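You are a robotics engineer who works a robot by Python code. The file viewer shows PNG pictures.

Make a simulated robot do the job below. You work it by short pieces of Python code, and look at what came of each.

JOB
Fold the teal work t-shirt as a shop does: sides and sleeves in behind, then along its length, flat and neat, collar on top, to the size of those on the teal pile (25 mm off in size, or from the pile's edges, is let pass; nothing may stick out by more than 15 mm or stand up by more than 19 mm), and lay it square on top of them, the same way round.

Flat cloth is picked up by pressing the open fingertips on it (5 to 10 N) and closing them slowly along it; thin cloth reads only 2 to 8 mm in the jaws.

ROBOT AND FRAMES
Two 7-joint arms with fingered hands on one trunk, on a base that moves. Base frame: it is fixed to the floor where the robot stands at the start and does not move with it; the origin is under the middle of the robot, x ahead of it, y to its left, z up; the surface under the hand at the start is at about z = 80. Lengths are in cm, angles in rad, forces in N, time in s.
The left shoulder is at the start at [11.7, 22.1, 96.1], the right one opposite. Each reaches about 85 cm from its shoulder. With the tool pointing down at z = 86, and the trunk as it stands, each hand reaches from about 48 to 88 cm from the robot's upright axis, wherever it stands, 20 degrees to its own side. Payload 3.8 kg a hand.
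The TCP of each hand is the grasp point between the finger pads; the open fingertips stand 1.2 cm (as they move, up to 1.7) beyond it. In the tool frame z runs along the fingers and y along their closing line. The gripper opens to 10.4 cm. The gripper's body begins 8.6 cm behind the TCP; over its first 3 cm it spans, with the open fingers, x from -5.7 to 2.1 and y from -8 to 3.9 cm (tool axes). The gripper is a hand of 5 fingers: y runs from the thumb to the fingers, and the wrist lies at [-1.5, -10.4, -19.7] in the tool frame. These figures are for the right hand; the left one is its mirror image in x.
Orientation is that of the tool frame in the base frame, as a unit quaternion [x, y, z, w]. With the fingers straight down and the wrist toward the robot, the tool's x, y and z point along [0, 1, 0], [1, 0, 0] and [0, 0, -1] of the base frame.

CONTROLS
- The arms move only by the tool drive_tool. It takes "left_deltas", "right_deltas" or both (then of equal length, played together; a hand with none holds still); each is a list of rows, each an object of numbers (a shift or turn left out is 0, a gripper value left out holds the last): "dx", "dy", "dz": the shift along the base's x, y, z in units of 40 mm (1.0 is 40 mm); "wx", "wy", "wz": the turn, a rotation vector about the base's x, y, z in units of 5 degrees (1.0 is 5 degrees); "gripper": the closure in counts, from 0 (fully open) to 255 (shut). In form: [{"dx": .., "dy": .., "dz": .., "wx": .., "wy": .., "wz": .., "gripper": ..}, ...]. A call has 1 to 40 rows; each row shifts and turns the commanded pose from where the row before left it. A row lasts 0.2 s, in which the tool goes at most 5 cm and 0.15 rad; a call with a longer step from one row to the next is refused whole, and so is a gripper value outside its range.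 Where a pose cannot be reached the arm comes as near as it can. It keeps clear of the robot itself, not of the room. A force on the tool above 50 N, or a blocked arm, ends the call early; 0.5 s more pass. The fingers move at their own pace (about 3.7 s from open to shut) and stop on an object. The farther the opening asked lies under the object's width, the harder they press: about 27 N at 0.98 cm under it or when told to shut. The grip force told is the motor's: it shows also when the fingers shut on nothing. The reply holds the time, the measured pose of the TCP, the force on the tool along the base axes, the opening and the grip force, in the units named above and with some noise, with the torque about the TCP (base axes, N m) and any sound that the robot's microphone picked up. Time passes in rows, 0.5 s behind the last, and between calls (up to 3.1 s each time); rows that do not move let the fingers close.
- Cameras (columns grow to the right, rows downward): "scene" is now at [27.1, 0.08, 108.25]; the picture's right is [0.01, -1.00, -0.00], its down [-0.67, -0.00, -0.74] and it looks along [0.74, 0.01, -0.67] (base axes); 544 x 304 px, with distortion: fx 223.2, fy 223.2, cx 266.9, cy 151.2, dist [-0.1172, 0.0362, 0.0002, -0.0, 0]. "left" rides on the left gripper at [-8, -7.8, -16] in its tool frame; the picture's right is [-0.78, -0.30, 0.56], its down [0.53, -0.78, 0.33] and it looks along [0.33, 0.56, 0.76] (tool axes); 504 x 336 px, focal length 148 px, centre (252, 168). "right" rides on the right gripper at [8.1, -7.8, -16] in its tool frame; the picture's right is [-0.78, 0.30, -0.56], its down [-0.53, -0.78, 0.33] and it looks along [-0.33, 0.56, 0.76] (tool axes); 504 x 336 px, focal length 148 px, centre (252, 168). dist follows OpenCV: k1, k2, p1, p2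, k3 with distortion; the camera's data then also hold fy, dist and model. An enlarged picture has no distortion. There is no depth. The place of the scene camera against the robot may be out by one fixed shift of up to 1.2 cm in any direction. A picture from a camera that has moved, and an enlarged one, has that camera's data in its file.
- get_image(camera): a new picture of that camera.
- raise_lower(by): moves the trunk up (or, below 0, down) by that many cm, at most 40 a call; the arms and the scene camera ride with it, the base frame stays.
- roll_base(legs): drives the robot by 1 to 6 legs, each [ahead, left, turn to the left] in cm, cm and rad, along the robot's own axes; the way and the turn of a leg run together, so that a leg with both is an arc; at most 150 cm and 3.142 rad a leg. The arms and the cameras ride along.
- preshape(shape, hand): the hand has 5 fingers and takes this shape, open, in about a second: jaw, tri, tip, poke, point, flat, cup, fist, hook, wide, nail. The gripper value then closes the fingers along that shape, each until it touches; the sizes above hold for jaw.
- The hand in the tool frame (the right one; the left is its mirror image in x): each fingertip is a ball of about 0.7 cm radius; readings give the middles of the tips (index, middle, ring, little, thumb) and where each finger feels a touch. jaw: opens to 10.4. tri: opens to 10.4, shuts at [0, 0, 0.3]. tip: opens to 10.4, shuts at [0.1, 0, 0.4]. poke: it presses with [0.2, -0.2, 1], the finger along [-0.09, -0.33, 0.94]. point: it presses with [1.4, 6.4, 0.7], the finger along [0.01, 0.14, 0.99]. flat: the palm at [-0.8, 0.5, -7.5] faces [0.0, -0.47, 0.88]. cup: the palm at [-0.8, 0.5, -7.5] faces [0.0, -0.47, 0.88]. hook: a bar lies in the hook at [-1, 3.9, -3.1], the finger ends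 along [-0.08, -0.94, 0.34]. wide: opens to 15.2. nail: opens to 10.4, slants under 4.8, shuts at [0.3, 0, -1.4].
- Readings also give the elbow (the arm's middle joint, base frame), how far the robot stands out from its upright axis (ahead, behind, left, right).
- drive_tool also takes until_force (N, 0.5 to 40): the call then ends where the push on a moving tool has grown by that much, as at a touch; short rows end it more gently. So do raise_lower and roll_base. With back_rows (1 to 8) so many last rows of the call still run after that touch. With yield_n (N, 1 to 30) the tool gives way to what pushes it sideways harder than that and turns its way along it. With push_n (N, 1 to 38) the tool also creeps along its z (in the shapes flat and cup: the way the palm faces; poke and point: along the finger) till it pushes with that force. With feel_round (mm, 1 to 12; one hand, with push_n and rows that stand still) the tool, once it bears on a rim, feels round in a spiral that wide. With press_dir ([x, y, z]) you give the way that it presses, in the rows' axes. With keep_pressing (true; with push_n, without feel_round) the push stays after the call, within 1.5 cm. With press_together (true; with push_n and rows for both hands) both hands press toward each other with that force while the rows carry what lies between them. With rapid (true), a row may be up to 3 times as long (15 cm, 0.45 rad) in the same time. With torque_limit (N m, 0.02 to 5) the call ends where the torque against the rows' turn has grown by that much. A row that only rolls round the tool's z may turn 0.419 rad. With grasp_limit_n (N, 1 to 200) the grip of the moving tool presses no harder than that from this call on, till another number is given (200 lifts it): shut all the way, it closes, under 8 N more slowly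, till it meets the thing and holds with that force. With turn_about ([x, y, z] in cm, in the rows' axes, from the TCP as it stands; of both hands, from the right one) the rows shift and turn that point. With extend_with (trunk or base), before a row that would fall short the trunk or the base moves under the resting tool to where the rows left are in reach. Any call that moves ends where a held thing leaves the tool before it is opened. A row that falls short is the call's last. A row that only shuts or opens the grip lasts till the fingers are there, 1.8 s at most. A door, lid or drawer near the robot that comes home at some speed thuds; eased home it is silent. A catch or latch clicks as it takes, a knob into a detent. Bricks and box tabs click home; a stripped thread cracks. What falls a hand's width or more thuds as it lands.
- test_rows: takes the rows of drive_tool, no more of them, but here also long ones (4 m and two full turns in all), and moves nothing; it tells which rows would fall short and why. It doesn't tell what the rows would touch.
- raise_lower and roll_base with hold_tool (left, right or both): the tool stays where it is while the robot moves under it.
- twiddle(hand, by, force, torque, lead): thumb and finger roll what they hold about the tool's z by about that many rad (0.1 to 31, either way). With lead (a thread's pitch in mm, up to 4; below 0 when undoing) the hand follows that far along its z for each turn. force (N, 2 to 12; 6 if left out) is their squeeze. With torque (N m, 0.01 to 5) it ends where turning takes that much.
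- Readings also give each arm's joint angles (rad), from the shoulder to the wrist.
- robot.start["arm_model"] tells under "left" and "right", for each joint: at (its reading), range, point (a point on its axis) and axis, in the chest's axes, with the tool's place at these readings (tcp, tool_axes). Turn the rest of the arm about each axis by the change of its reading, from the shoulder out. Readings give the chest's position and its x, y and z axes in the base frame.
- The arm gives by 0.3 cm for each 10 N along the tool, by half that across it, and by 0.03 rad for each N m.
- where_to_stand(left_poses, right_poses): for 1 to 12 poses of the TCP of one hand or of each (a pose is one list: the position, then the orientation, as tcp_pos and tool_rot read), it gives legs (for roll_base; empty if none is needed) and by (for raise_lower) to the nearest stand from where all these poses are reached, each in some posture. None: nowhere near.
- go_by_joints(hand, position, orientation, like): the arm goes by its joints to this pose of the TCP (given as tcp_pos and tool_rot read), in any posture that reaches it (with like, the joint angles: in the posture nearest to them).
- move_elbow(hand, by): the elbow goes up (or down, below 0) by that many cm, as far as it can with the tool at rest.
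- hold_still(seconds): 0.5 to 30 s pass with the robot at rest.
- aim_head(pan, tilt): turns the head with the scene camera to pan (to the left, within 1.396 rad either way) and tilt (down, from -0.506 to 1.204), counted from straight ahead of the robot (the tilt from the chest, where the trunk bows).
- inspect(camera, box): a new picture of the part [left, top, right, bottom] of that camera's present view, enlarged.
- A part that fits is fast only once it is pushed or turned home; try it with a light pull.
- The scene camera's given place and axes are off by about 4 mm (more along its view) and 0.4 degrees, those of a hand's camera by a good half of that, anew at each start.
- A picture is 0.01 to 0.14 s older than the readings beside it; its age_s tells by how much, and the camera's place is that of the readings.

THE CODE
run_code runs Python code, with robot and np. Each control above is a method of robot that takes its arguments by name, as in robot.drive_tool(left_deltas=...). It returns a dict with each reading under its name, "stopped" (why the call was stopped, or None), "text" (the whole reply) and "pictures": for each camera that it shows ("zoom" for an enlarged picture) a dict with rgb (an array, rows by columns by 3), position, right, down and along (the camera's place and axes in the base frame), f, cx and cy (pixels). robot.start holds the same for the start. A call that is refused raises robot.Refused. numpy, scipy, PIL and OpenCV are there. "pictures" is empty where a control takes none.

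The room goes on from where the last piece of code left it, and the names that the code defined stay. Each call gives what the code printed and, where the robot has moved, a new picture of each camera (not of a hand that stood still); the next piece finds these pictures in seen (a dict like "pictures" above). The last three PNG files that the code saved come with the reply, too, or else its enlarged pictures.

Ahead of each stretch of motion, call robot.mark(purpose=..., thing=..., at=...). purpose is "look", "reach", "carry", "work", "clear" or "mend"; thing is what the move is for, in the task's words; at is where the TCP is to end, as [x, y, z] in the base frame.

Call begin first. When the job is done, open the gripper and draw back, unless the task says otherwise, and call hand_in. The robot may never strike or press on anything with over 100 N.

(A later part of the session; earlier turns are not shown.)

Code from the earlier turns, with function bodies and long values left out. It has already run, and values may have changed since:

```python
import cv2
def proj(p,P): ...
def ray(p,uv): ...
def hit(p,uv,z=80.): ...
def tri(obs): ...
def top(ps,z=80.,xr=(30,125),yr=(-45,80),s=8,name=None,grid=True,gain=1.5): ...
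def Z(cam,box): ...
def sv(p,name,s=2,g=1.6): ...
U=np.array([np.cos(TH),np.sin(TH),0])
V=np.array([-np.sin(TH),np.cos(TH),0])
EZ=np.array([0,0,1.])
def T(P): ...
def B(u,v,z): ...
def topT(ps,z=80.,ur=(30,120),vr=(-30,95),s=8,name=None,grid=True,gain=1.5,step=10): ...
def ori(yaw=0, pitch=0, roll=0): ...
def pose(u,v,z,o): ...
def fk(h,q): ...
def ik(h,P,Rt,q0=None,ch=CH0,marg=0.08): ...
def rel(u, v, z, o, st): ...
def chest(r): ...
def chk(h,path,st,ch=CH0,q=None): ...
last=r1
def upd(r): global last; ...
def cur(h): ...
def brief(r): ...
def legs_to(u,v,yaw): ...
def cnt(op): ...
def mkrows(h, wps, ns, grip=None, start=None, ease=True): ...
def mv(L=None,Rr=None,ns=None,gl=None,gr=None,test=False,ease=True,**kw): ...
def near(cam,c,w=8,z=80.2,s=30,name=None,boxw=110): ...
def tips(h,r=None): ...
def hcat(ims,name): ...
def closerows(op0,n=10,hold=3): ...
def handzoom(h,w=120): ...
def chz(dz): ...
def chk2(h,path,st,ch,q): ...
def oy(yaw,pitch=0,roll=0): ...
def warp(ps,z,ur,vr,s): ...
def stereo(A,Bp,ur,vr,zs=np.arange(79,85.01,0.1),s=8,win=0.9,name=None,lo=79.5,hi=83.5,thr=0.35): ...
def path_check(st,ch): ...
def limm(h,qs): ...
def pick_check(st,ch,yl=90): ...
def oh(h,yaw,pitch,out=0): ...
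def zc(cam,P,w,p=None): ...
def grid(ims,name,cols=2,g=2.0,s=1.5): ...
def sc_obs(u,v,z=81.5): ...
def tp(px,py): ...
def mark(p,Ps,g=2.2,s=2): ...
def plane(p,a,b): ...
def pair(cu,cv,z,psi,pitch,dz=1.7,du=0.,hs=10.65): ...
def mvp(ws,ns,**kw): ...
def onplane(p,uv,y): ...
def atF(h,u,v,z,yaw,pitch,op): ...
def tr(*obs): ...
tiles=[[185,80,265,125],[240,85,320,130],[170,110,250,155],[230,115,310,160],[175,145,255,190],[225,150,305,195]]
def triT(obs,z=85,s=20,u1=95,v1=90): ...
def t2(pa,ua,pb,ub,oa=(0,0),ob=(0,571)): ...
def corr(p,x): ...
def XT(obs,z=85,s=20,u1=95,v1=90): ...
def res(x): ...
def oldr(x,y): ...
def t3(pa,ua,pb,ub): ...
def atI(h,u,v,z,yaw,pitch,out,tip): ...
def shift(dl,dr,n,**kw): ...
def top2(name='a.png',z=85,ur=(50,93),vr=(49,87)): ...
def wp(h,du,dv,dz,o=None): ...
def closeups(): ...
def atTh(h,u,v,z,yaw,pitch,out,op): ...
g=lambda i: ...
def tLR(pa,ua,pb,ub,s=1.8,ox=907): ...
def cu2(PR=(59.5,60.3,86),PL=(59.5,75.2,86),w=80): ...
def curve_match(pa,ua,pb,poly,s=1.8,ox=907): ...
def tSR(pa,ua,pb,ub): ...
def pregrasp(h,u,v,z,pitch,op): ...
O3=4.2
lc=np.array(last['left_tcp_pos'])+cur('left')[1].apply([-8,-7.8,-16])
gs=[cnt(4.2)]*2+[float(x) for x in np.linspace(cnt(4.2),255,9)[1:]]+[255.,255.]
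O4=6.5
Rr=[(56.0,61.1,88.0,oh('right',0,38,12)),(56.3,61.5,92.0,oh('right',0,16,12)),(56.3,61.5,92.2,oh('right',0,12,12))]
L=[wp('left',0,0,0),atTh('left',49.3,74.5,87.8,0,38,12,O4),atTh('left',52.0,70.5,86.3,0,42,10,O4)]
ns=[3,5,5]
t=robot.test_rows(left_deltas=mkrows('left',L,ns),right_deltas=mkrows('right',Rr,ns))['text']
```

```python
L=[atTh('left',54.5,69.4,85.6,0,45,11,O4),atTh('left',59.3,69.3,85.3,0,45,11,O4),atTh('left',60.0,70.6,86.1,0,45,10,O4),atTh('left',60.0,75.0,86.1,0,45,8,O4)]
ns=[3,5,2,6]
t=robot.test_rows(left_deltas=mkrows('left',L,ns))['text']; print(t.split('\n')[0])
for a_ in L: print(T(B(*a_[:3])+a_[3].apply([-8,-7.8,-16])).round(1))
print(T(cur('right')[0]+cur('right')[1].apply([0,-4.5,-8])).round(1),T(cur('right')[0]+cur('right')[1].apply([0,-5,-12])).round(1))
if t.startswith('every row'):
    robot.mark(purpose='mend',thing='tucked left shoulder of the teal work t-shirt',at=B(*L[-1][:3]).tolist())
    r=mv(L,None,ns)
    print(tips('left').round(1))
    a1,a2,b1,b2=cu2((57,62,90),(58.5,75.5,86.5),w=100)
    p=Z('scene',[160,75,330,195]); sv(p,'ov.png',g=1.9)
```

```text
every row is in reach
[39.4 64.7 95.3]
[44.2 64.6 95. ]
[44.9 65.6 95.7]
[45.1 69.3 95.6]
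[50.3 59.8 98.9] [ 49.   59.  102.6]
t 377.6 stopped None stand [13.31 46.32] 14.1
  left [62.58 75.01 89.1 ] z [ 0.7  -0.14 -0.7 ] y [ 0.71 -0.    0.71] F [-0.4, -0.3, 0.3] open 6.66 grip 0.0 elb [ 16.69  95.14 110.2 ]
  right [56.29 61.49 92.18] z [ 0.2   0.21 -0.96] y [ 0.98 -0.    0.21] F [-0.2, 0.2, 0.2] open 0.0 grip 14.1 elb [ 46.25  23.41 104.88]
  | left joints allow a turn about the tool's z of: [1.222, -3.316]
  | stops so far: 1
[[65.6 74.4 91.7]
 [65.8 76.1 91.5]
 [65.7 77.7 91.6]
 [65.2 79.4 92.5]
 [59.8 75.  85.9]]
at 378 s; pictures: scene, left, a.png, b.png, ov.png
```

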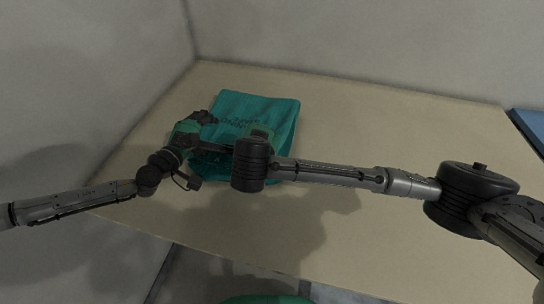

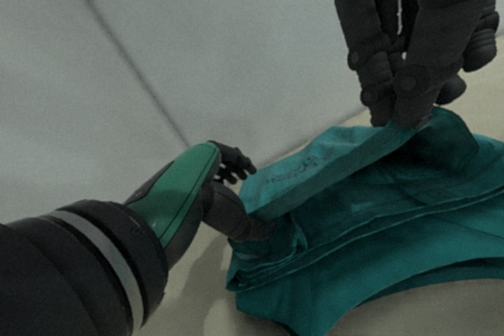

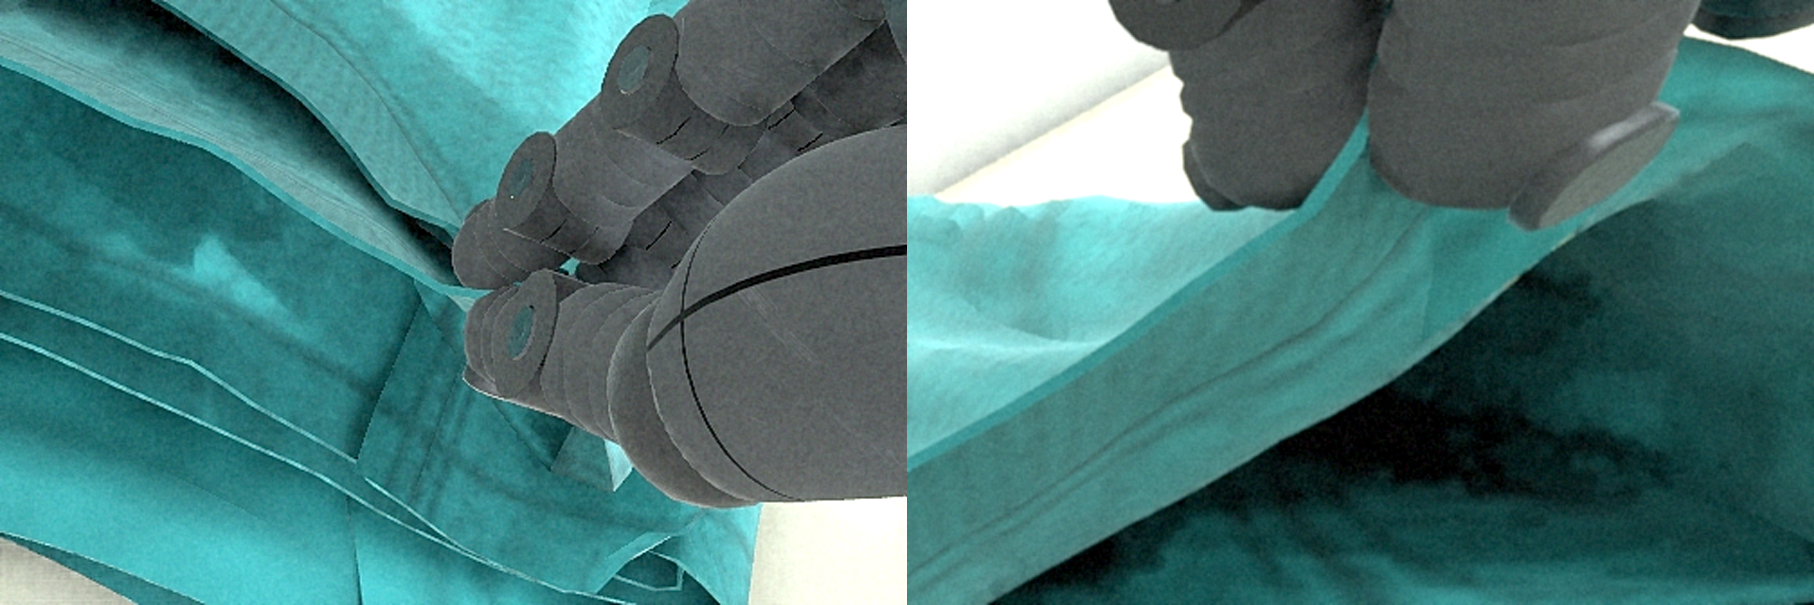

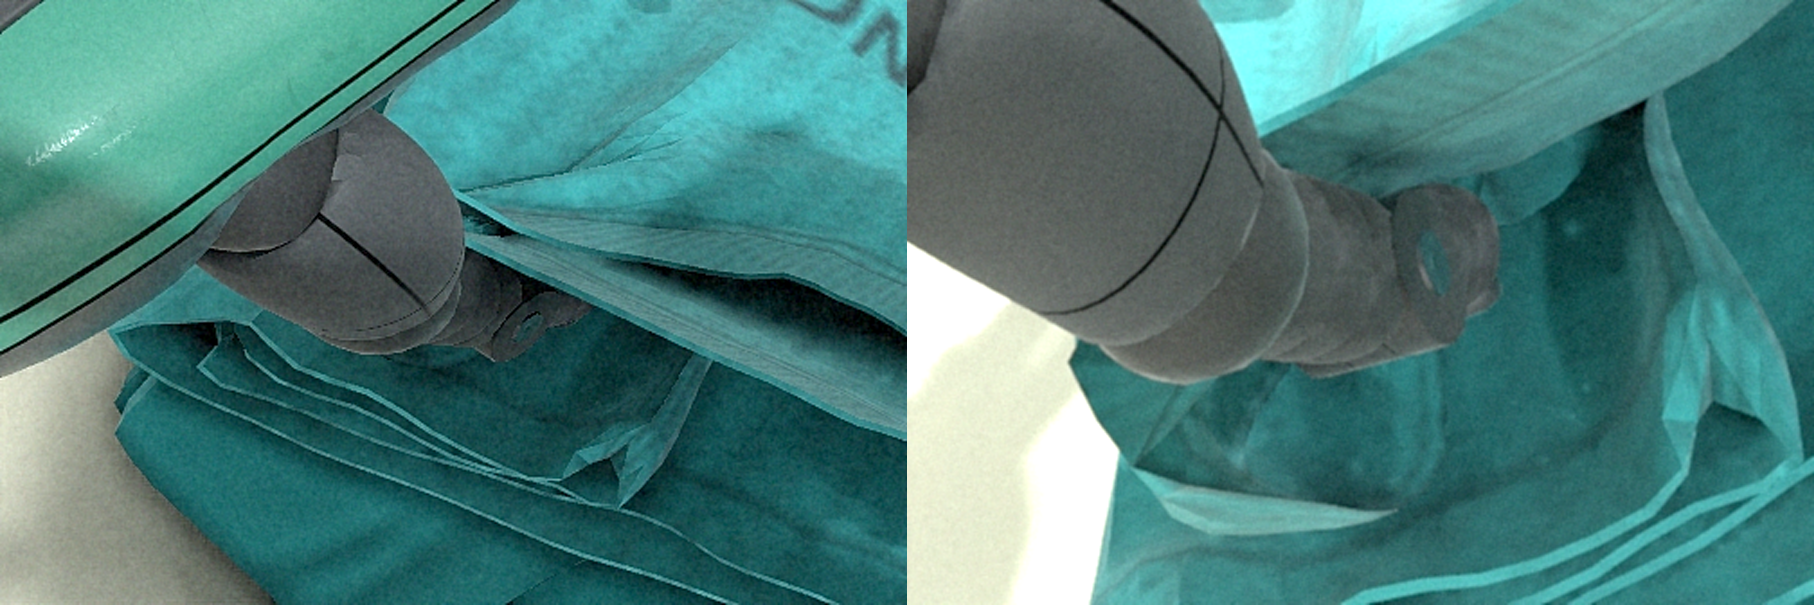

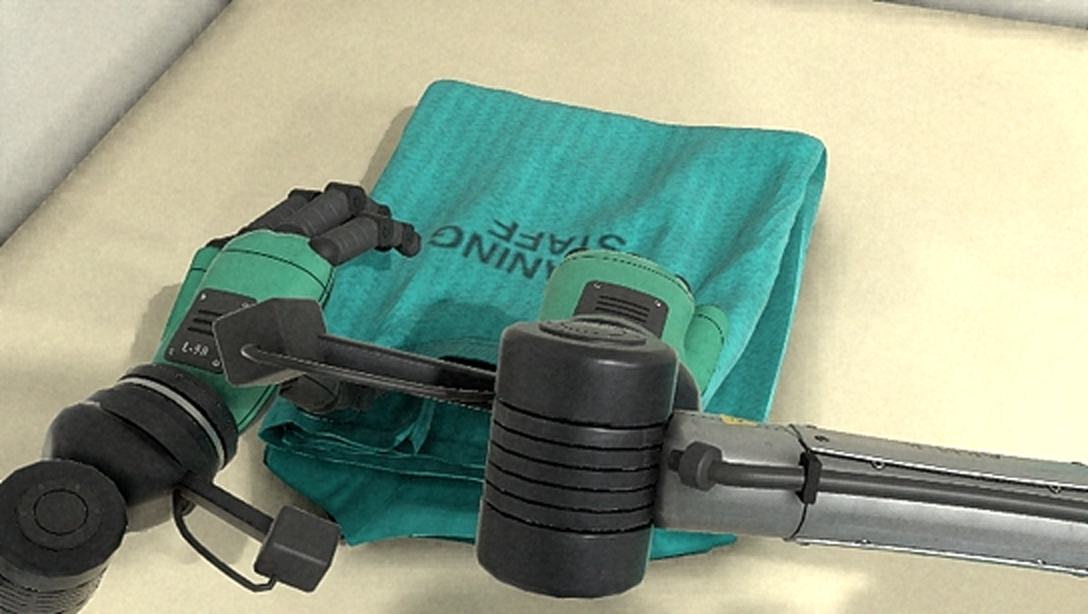

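```python
L=[atTh('left',60.2,77.6,86.7,0,47,4,O4),atTh('left',60.4,80.3,86.2,0,48,0,O4)]
ns=[6,6]
t=robot.test_rows(left_deltas=mkrows('left',L,ns))['text']; print(t.split('\n')[0])
if t.startswith('every row'):
    robot.mark(purpose='mend',thing='tucked left shoulder of the teal work t-shirt',at=B(*L[-1][:3]).tolist())
    r=mv(L,None,ns,until_force=5)
    print(tips('left').round(1))
    a1,a2,b1,b2=cu2((57,62,90),(58.5,78,86.5),w=110)
    p=Z('scene',[160,75,330,195]); sv(p,'ov.png',g=1.9)
```

```text
every row is in reach
t 380.9 stopped None stand [13.31 46.32] 14.1
  left [62.81 80.34 89.36] z [ 0.74  0.   -0.67] y [ 0.67 -0.    0.74] F [0.0, -0.4, 0.2] open 6.66 grip 0.0 elb [ 15.88  95.56 110.9 ]
  right [56.28 61.5  92.18] z [ 0.2   0.21 -0.96] y [ 0.98 -0.    0.21] F [-0.2, 0.1, 0.1] open 0.0 grip 13.9 elb [ 46.24  23.4  105.02]
  | left joints allow a turn about the tool's z of: [1.396, -3.665]
  | stops so far: 1
[[65.7 79.7 92. ]
 [65.8 81.5 92. ]
 [65.5 83.1 92.3]
 [64.8 84.6 93.3]
 [60.2 80.4 86. ]]
at 381 s; pictures: scene, left, a.png, b.png, ov.png
```

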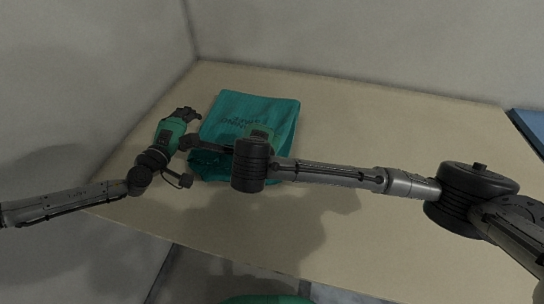

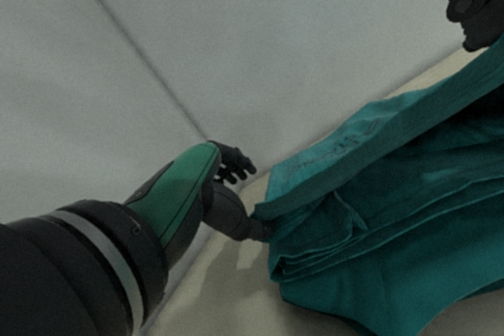

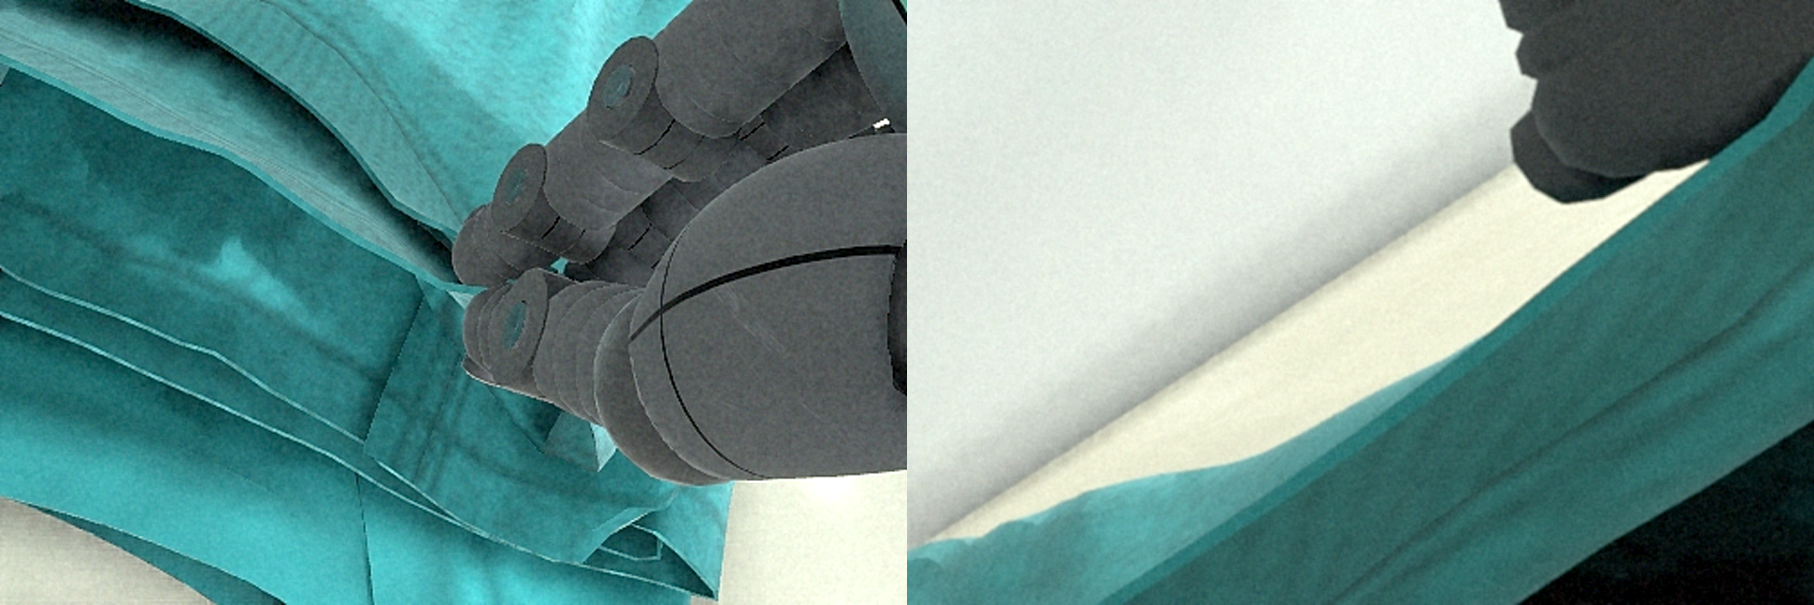

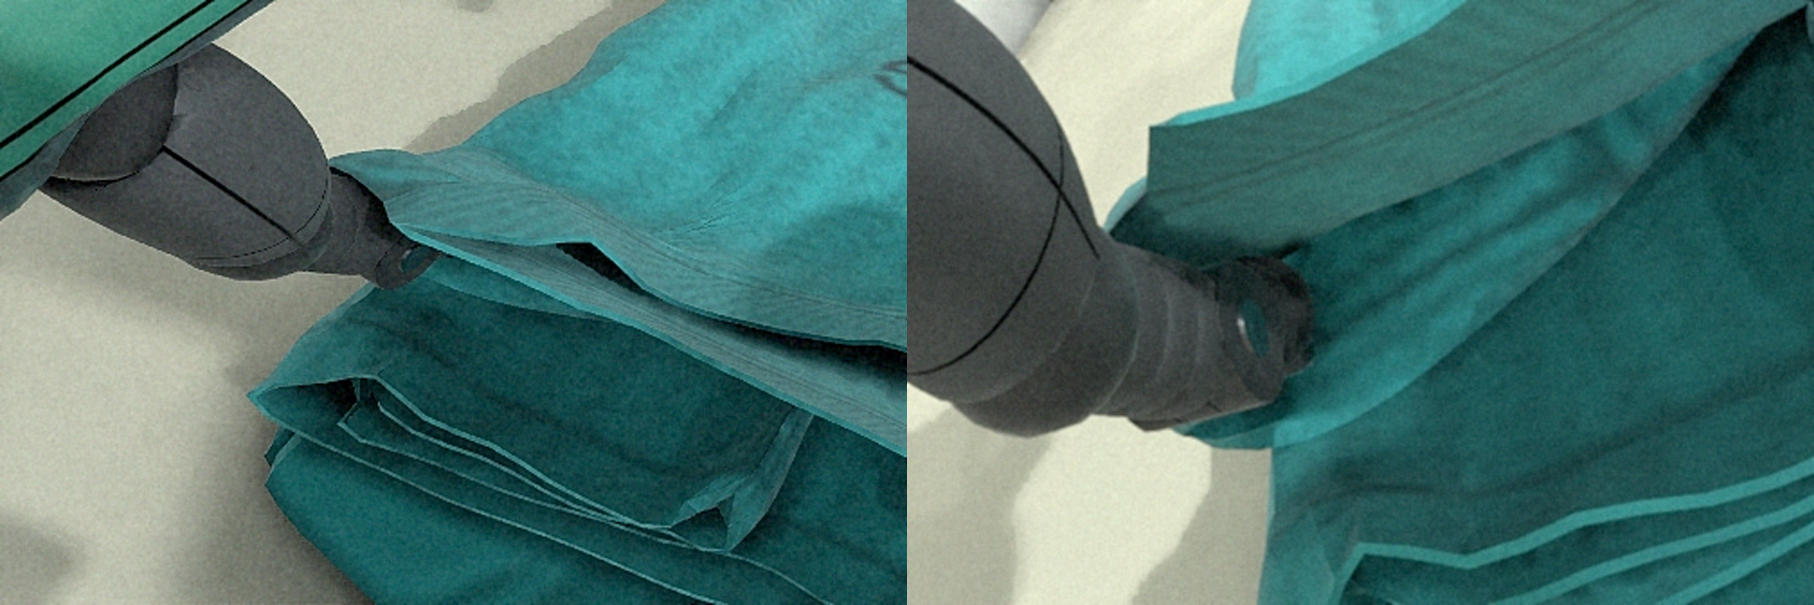

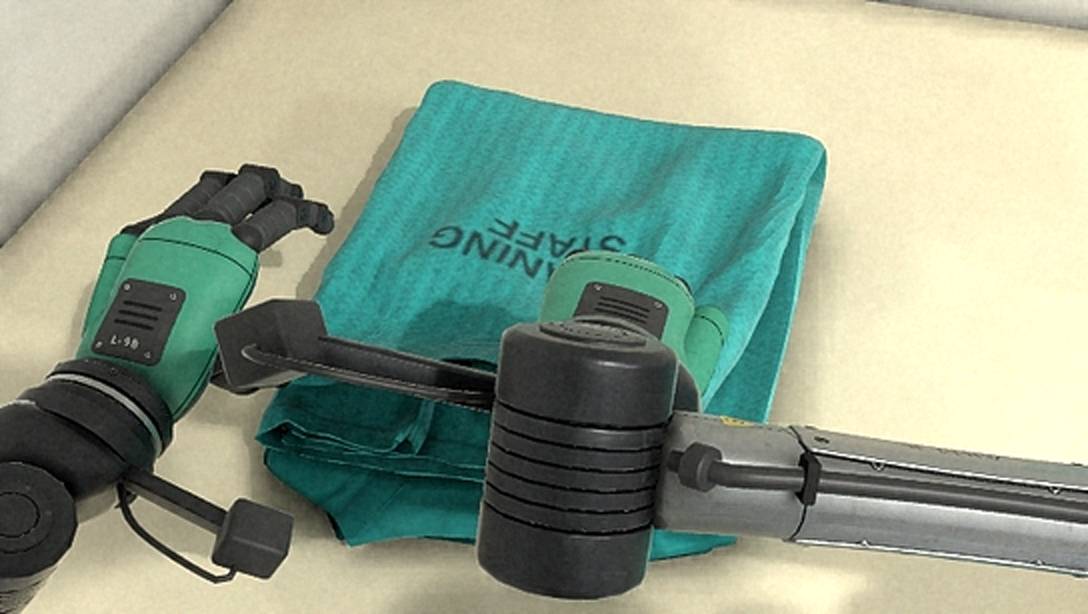

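```python
Rr=[(55.6,61.3,88.5,oh('right',0,34,9)),(55.1,61.0,85.4,oh('right',0,46,8)),(55.1,60.9,85.3,oh('right',0,46,8)),(55.1,60.9,85.3,oh('right',0,46,8))]
L=[atTh('left',60.0,80.2,85.7,0,49,0,O4),atTh('left',59.0,80.0,85.4,0,50,0,O4),atTh('left',55.5,79.9,85.5,0,48,2,O4),atTh('left',52.0,80.3,86.3,0,44,4,O4)]
ns=[5,5,5,4]
t=robot.test_rows(left_deltas=mkrows('left',L,ns),right_deltas=mkrows('right',Rr,ns))['text']; print(t.split('\n')[0])
for a_,b_ in zip(L,Rr): print(np.linalg.norm(B(*a_[:3])+a_[3].apply([-8,-7.8,-16])-B(*b_[:3])-b_[3].apply([8.1,-7.8,-16])).round(1))
if t.startswith('every row'):
    robot.mark(purpose='mend',thing='collar of the teal work t-shirt',at=B(*Rr[-1][:3]).tolist())
    r=mv(L,Rr,ns)
    p=Z('scene',[160,75,330,195]); sv(p,'ov.png',g=1.9)
    w1=Z('right',[30,80,330,280]); w2=Z('left',[204,80,504,280]); grid([w1,w2],'b.png',cols=2,s=1.8,g=1.9)
    o=Z('scene',[150,70,340,200]); sc_=[Z('scene',b) for b in tiles]; topT([o]+sc_,z=85,ur=(48,93),vr=(48,88),s=22,step=2,gain=1.8,name='a.png')
```

```text
every row is in reach
9.1
8.5
7.0
8.0
t 385.2 stopped None stand [13.31 46.32] 14.1
  left [54.6  80.37 89.29] z [ 0.7  -0.07 -0.71] y [0.72 0.   0.7 ] F [-0.1, -0.1, 0.1] open 6.66 grip 0.0 elb [ 10.07  96.99 114.59]
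  right [55.13 60.86 85.26] z [ 0.71  0.14 -0.69] y [ 0.7  -0.    0.72] F [-1.6, 0.7, 0.6] open 0.0 grip 13.6 elb [ 43.58  26.79 101.5 ]
  | left joints allow a turn about the tool's z of: [0.698, -2.967]
  | right joints allow a turn about the tool's z of: [1.396, -2.443]
  | stops so far: 1
at 385 s; pictures: scene, right, left, ov.png, b.png, a.png
```

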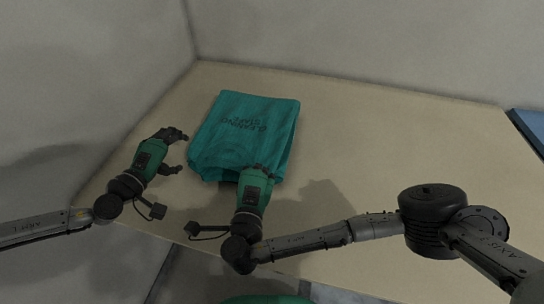

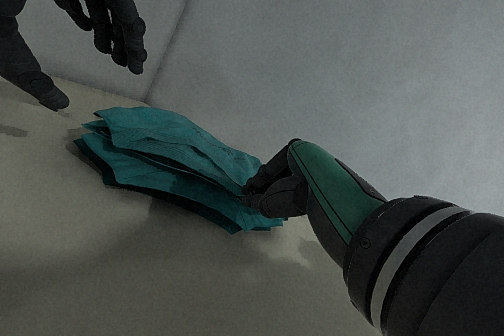

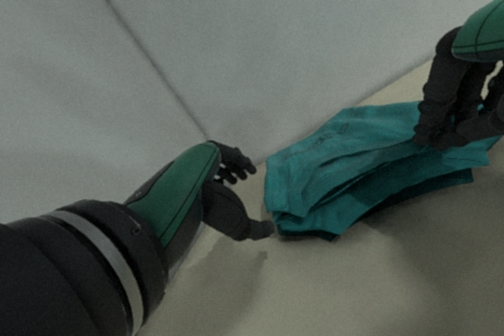

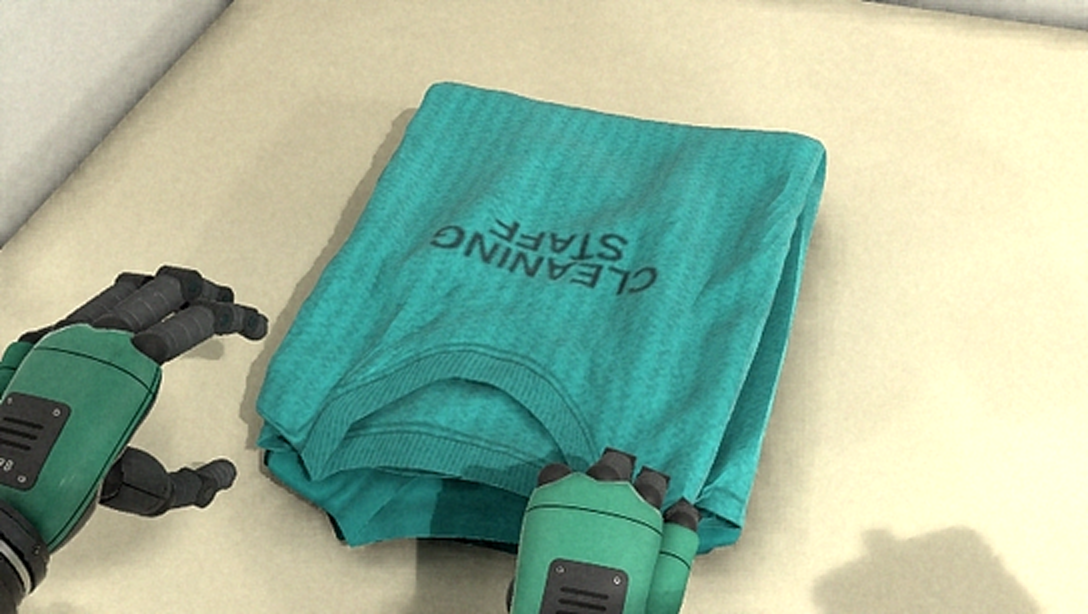

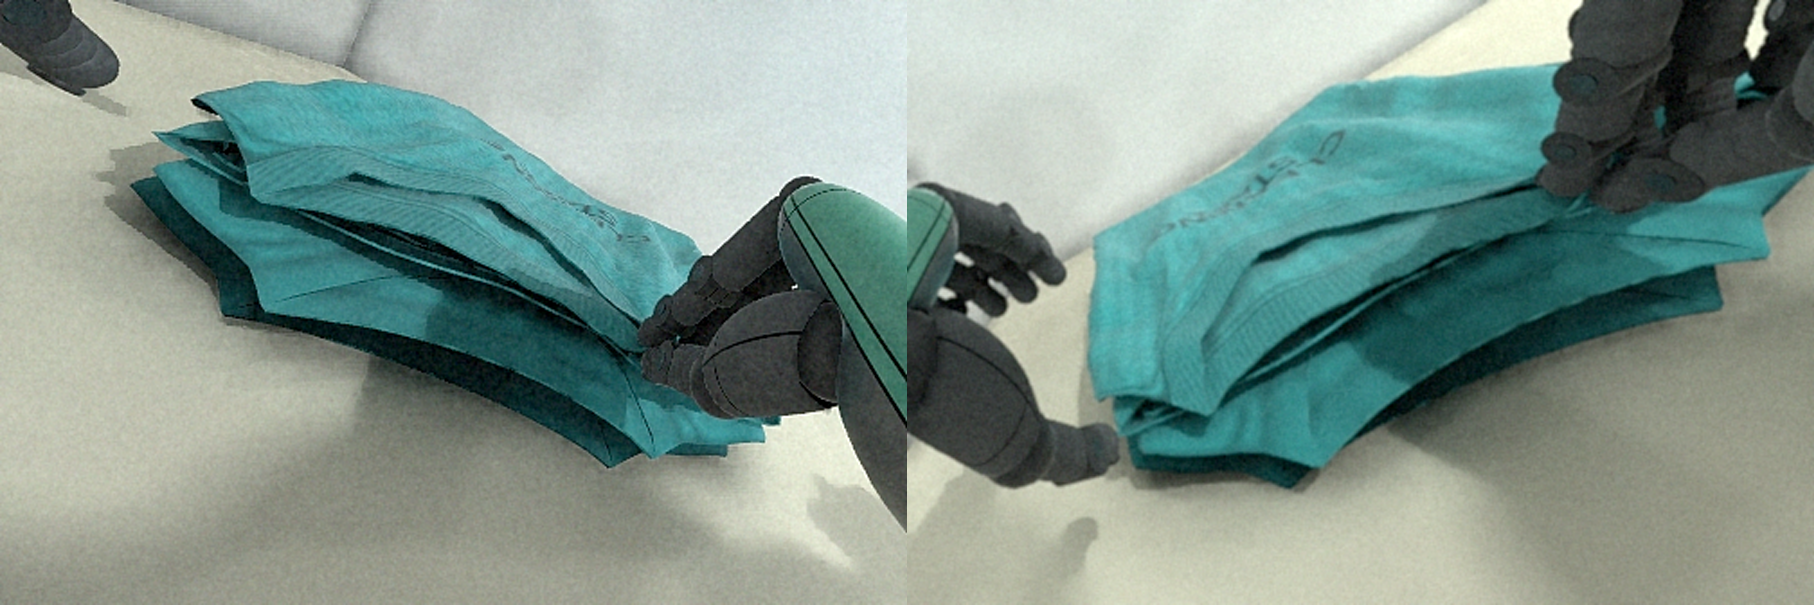

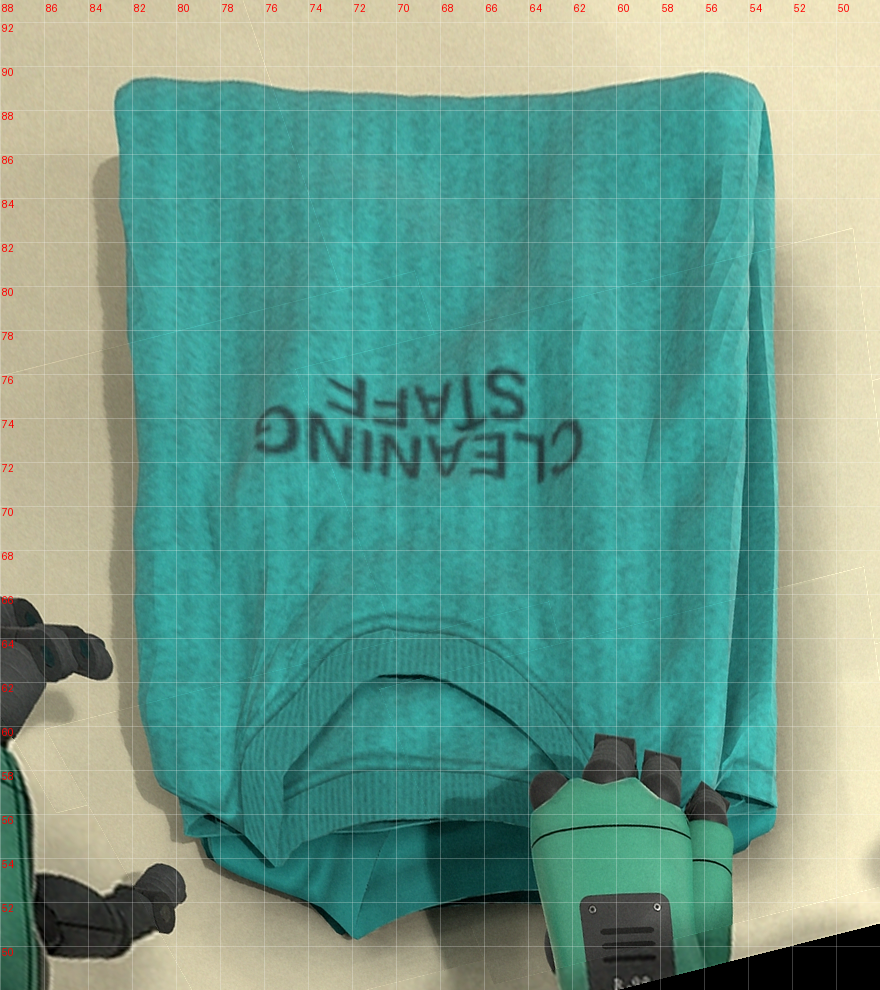

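```python
orr=oh('right',0,46,8)
Rr=[(54.9,59.5,85.2,orr)]
robot.mark(purpose='work',thing='lay the collar of the teal work t-shirt square',at=B(*Rr[-1][:3]).tolist())
r=mv(None,Rr,[5])
if not r['stopped']:
    Rr=[(54.9,59.5,85.7,orr),(51.5,59.5,86.0,orr),(51.0,58,91.5,oh('right',0,28,8)),(60,55,96,oh('right',0,-6,4))]
    L=[wp('left',0,0,0),wp('left',0,0.5,2),(54.5,81,94,oh('left',0,24,4)),(60,80.5,96,oh('left',0,-2,4))]
    ns=[5,4,5,7]
    t=robot.test_rows(left_deltas=mkrows('left',L,ns),right_deltas=mkrows('right',Rr,ns))['text']; print(t.split('\n')[0])
    if t.startswith('every row'):
        robot.mark(purpose='clear',thing='collar of the teal work t-shirt',at=B(*Rr[-1][:3]).tolist())
        gs=[float(x) for x in np.linspace(255,cnt(2.6),6)[1:]]+[cnt(2.6)]*4+[cnt(7)]*12
        r=mv(L,Rr,ns,gr=lambda i:gs[i])
p=Z('scene',[160,75,330,195]); sv(p,'ov.png',g=1.9)
SCs,q=top2(z=85,ur=(49,93))
```

```text
t 386.8 stopped None stand [13.31 46.32] 14.1
  left [54.62 80.37 89.26] z [ 0.7  -0.07 -0.71] y [0.72 0.   0.7 ] F [-0.1, -0.1, 0.2] open 6.66 grip 0.1 elb [ 10.07  96.99 114.59]
  right [54.9  59.55 85.18] z [ 0.72  0.14 -0.68] y [0.69 0.   0.72] F [-1.4, 1.0, 0.6] open 0.0 grip 13.9 elb [ 43.89  25.91 101.81]
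  | right joints allow a turn about the tool's z of: [1.396, -2.443]
  | stops so far: 1
every row is in reach
t 391.4 stopped None stand [13.31 46.32] 14.1
  left [60.05 80.5  95.98] z [-0.04 -0.07 -1.  ] y [ 1.   -0.   -0.04] F [0.0, -0.1, 0.2] open 6.66 grip 0.1 elb [ 20.01  96.24 118.29]
  right [59.99 55.01 96.06] z [-0.11  0.07 -0.99] y [ 0.99  0.   -0.11] F [0.1, 0.0, 0.3] open 6.84 grip 0.0 elb [ 45.88  21.89 104.69]
  | left joints allow a turn about the tool's z of: [2.443, -2.793]
  | right joints allow a turn about the tool's z of: [1.745, -4.014]
  | stops so far: 1
at 391 s; pictures: scene, right, left, ov.png, a.png
```

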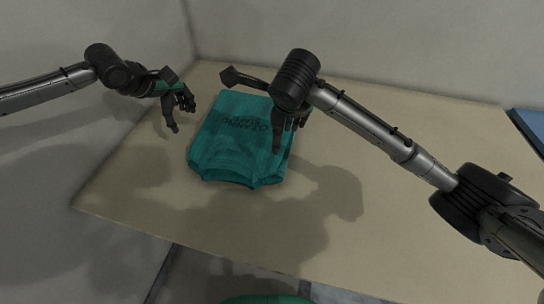

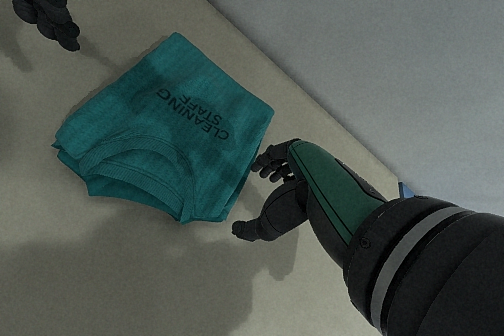

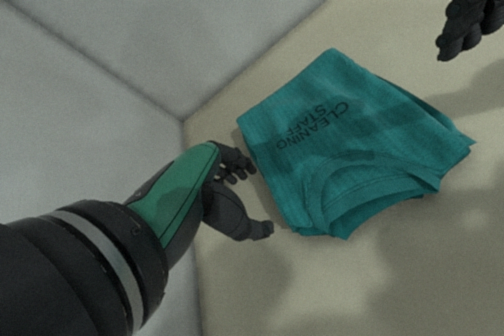

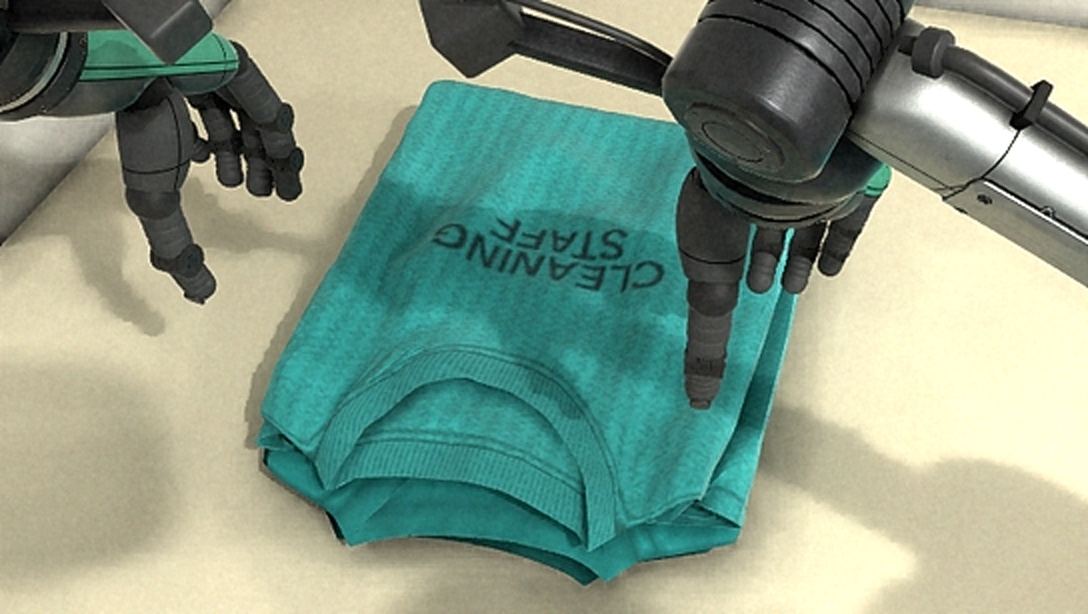

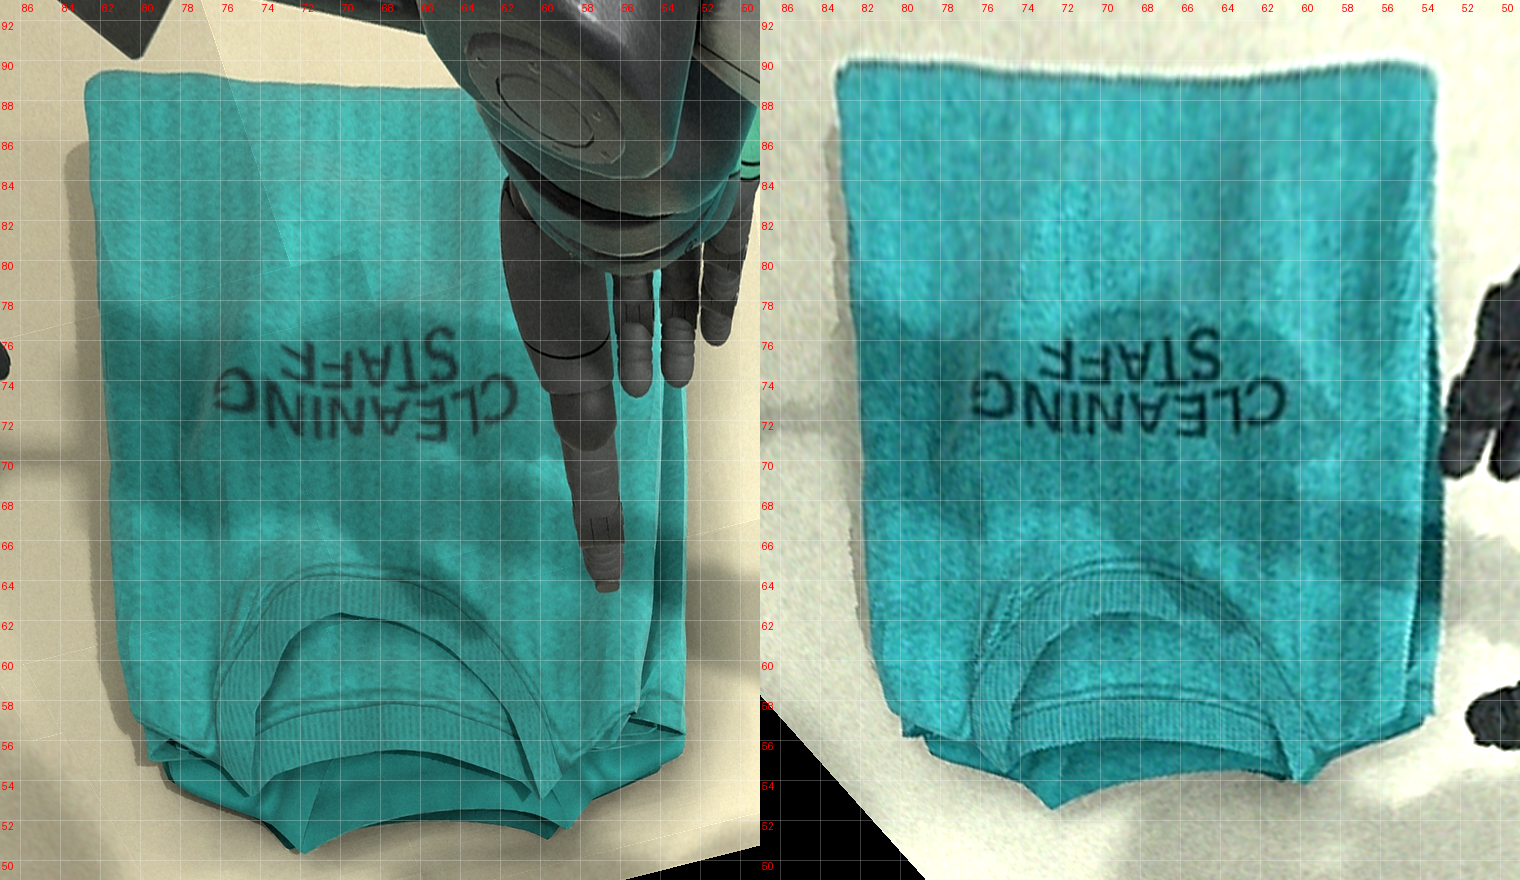

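```python
def tilesFor(cam,pts,w):
    p=robot.get_image(camera=cam)['pictures'][cam]; return [p]+[zc(cam,P,w,p) for P in pts]
PTS=[(u,v,85) for u in (84,72,60) for v in (77,68,58)]
RT=tilesFor('right',PTS,110); ST=[SCs[0]]+[zc('scene',P,60) for P in PTS]
Hh,cf,I1=stereo(ST,RT,(50,92),(50,86),zs=np.arange(80.5,89,0.1),s=20,win=0.8,lo=82.5,hi=87.5,name='a.png')
topT(RT,z=85,ur=(49,93),vr=(49,87),s=22,step=2,gain=1.8,name='b.png')
```

```text
at 391 s; pictures: a.png, b.png
```

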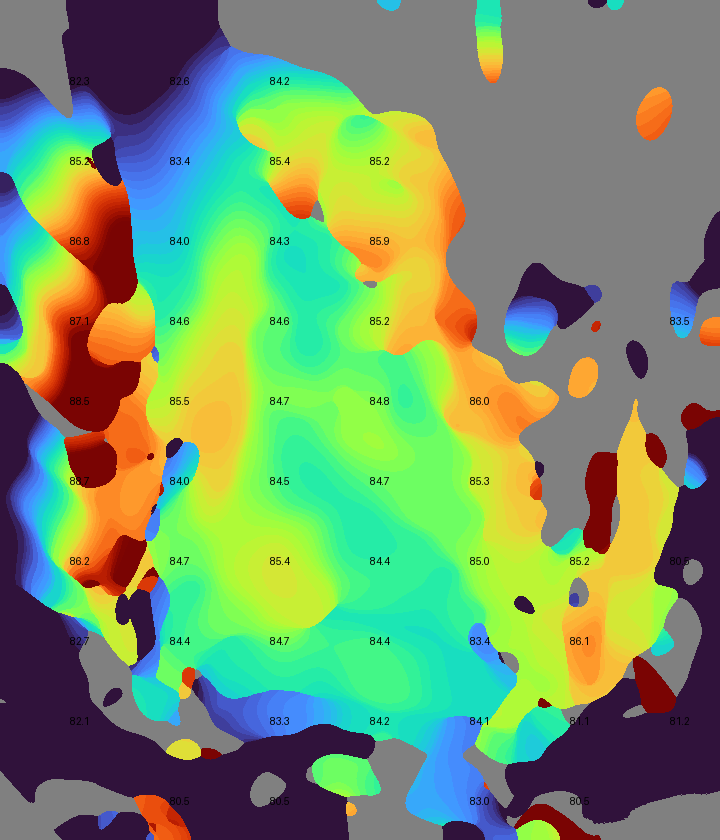

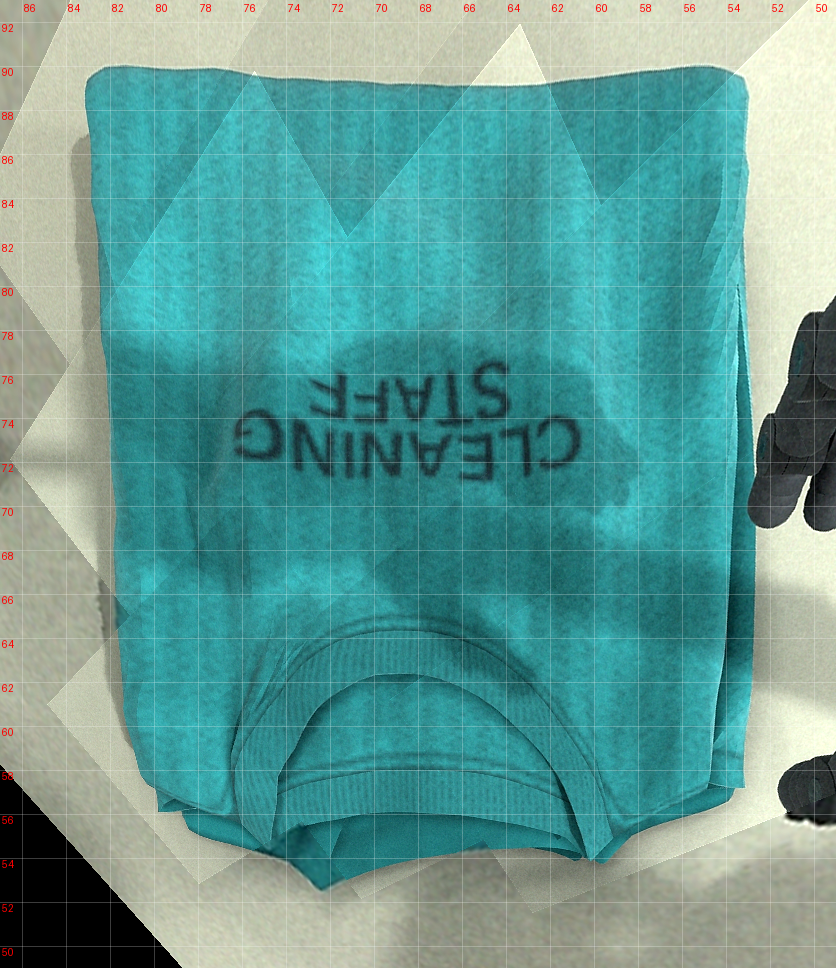

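```python
PT2=PTS+[(47,60,80),(47,76,80),(94,62,80),(94,76,80),(70,47,80),(60,88,80),(78,88,80)]
RT=tilesFor('right',PT2,110); LT=tilesFor('left',PT2,110)
def prep(ps):
    return [ {k:v for k,v in p.items() if k!='hp'} for p in ps]
def warp2(ps,z,ur,vr,s,sig=0.6):
    # per-tile high-pass, blended: no seams
    H=int((ur[1]-ur[0])*s); W=int((vr[1]-vr[0])*s); rr,cc=np.mgrid[0:H,0:W]
    Zm=z if np.ndim(z)==0 else z[...,None]
    P=(ur[1]-rr/s)[...,None]*U+(vr[1]-cc/s)[...,None]*V+Zm*EZ
    acc=np.zeros((H,W),np.float32); wt=np.zeros((H,W),np.float32)
    for p in ps:
        if 'hp2' not in p:
            g=np.log(p['rgb'].astype(np.float32)[...,1:].mean(-1)+5); p['hp2']=cv2.GaussianBlur(g,(0,0),1.0)
        uv=np.nan_to_num(proj(p,P),nan=-10).astype(np.float32); h,w=p['hp2'].shape
        d=np.minimum(np.minimum(uv[...,0],w-1-uv[...,0]),np.minimum(uv[...,1],h-1-uv[...,1])); m=(d>1).astype(np.float32)
        if m.sum()==0: continue
        im=cv2.remap(p['hp2'],uv[...,0],uv[...,1],cv2.INTER_LINEAR)
        im=im-cv2.GaussianBlur(im*m,(0,0),sig*s)/(cv2.GaussianBlur(m,(0,0),sig*s)+1e-6)
        ww=np.clip(d/20,0,1)*m; acc+=im*ww; wt+=ww
    return np.where(wt>0.05,acc/np.maximum(wt,1e-6),np.nan).astype(np.float32)
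def matches(A,Bp,z,ur,vr,s=10,win=2.0,srch=1.8,step=3,thr=0.45,mask=None):
    a=warp2(A,z,ur,vr,s); b=warp2(Bp,z,ur,vr,s); out=[]; w=int(win*s); q=int(srch*s)
    a=np.clip(a,-.08,.08); b=np.clip(b,-.08,.08)
    for i in range(w+q,a.shape[0]-w-q,step*s):
        for j in range(w+q,a.shape[1]-w-q,step*s):
            u,v=ur[1]-i/s,vr[1]-j/s
            if mask and not mask(u,v): continue
            t=a[i-w:i+w,j-w:j+w]; S=b[i-w-q:i+w+q,j-w-q:j+w+q]
            if np.isnan(t).any() or np.isnan(S).any(): continue
            c=cv2.matchTemplate(S,t,cv2.TM_CCOEFF_NORMED); k=np.unravel_index(c.argmax(),c.shape)
            if c.max()<thr or min(k)==0 or max(k)==2*q: continue
            c2=c.copy(); cv2.circle(c2,(int(k[1]),int(k[0])),5,-1,-1)
            if c2.max()>0.8*c.max(): continue
            di=0.5*(c[k[0]-1,k[1]]-c[k[0]+1,k[1]])/(c[k[0]-1,k[1]]-2*c[k]+c[k[0]+1,k[1]]); dj=0.5*(c[k[0],k[1]-1]-c[k[0],k[1]+1])/(c[k[0],k[1]-1]-2*c[k]+c[k[0],k[1]+1])
            out.append((u,v,u-(k[0]+di-q)/s,v-(k[1]+dj-q)/s,z,c.max()))
    return np.array(out)
mt=matches(RT[1:],LT[1:],80.,(38,104),(40,98),mask=lambda u,v: not(48<u<98 and 47<v<89),thr=0.3)
ms=matches(RT[1:],LT[1:],85.,(50,93),(50,86),win=1.3,step=2,thr=0.35,mask=lambda u,v: 57<u<87 and 56<v<80)
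print(len(mt),len(ms)); print(np.c_[mt[:,:2],mt[:,2:4]-mt[:,:2],mt[:,5]].round(2)[:60] if len(mt) else None)
print(T(RT[0]['position']),T(LT[0]['position']))
```

```text
0 134
None
[ 54.01  61.83 113.31] [ 52.79  73.49 112.74]
at 391 s; pictures: 995_zoom.png, 996_zoom.png, 997_zoom.png
```

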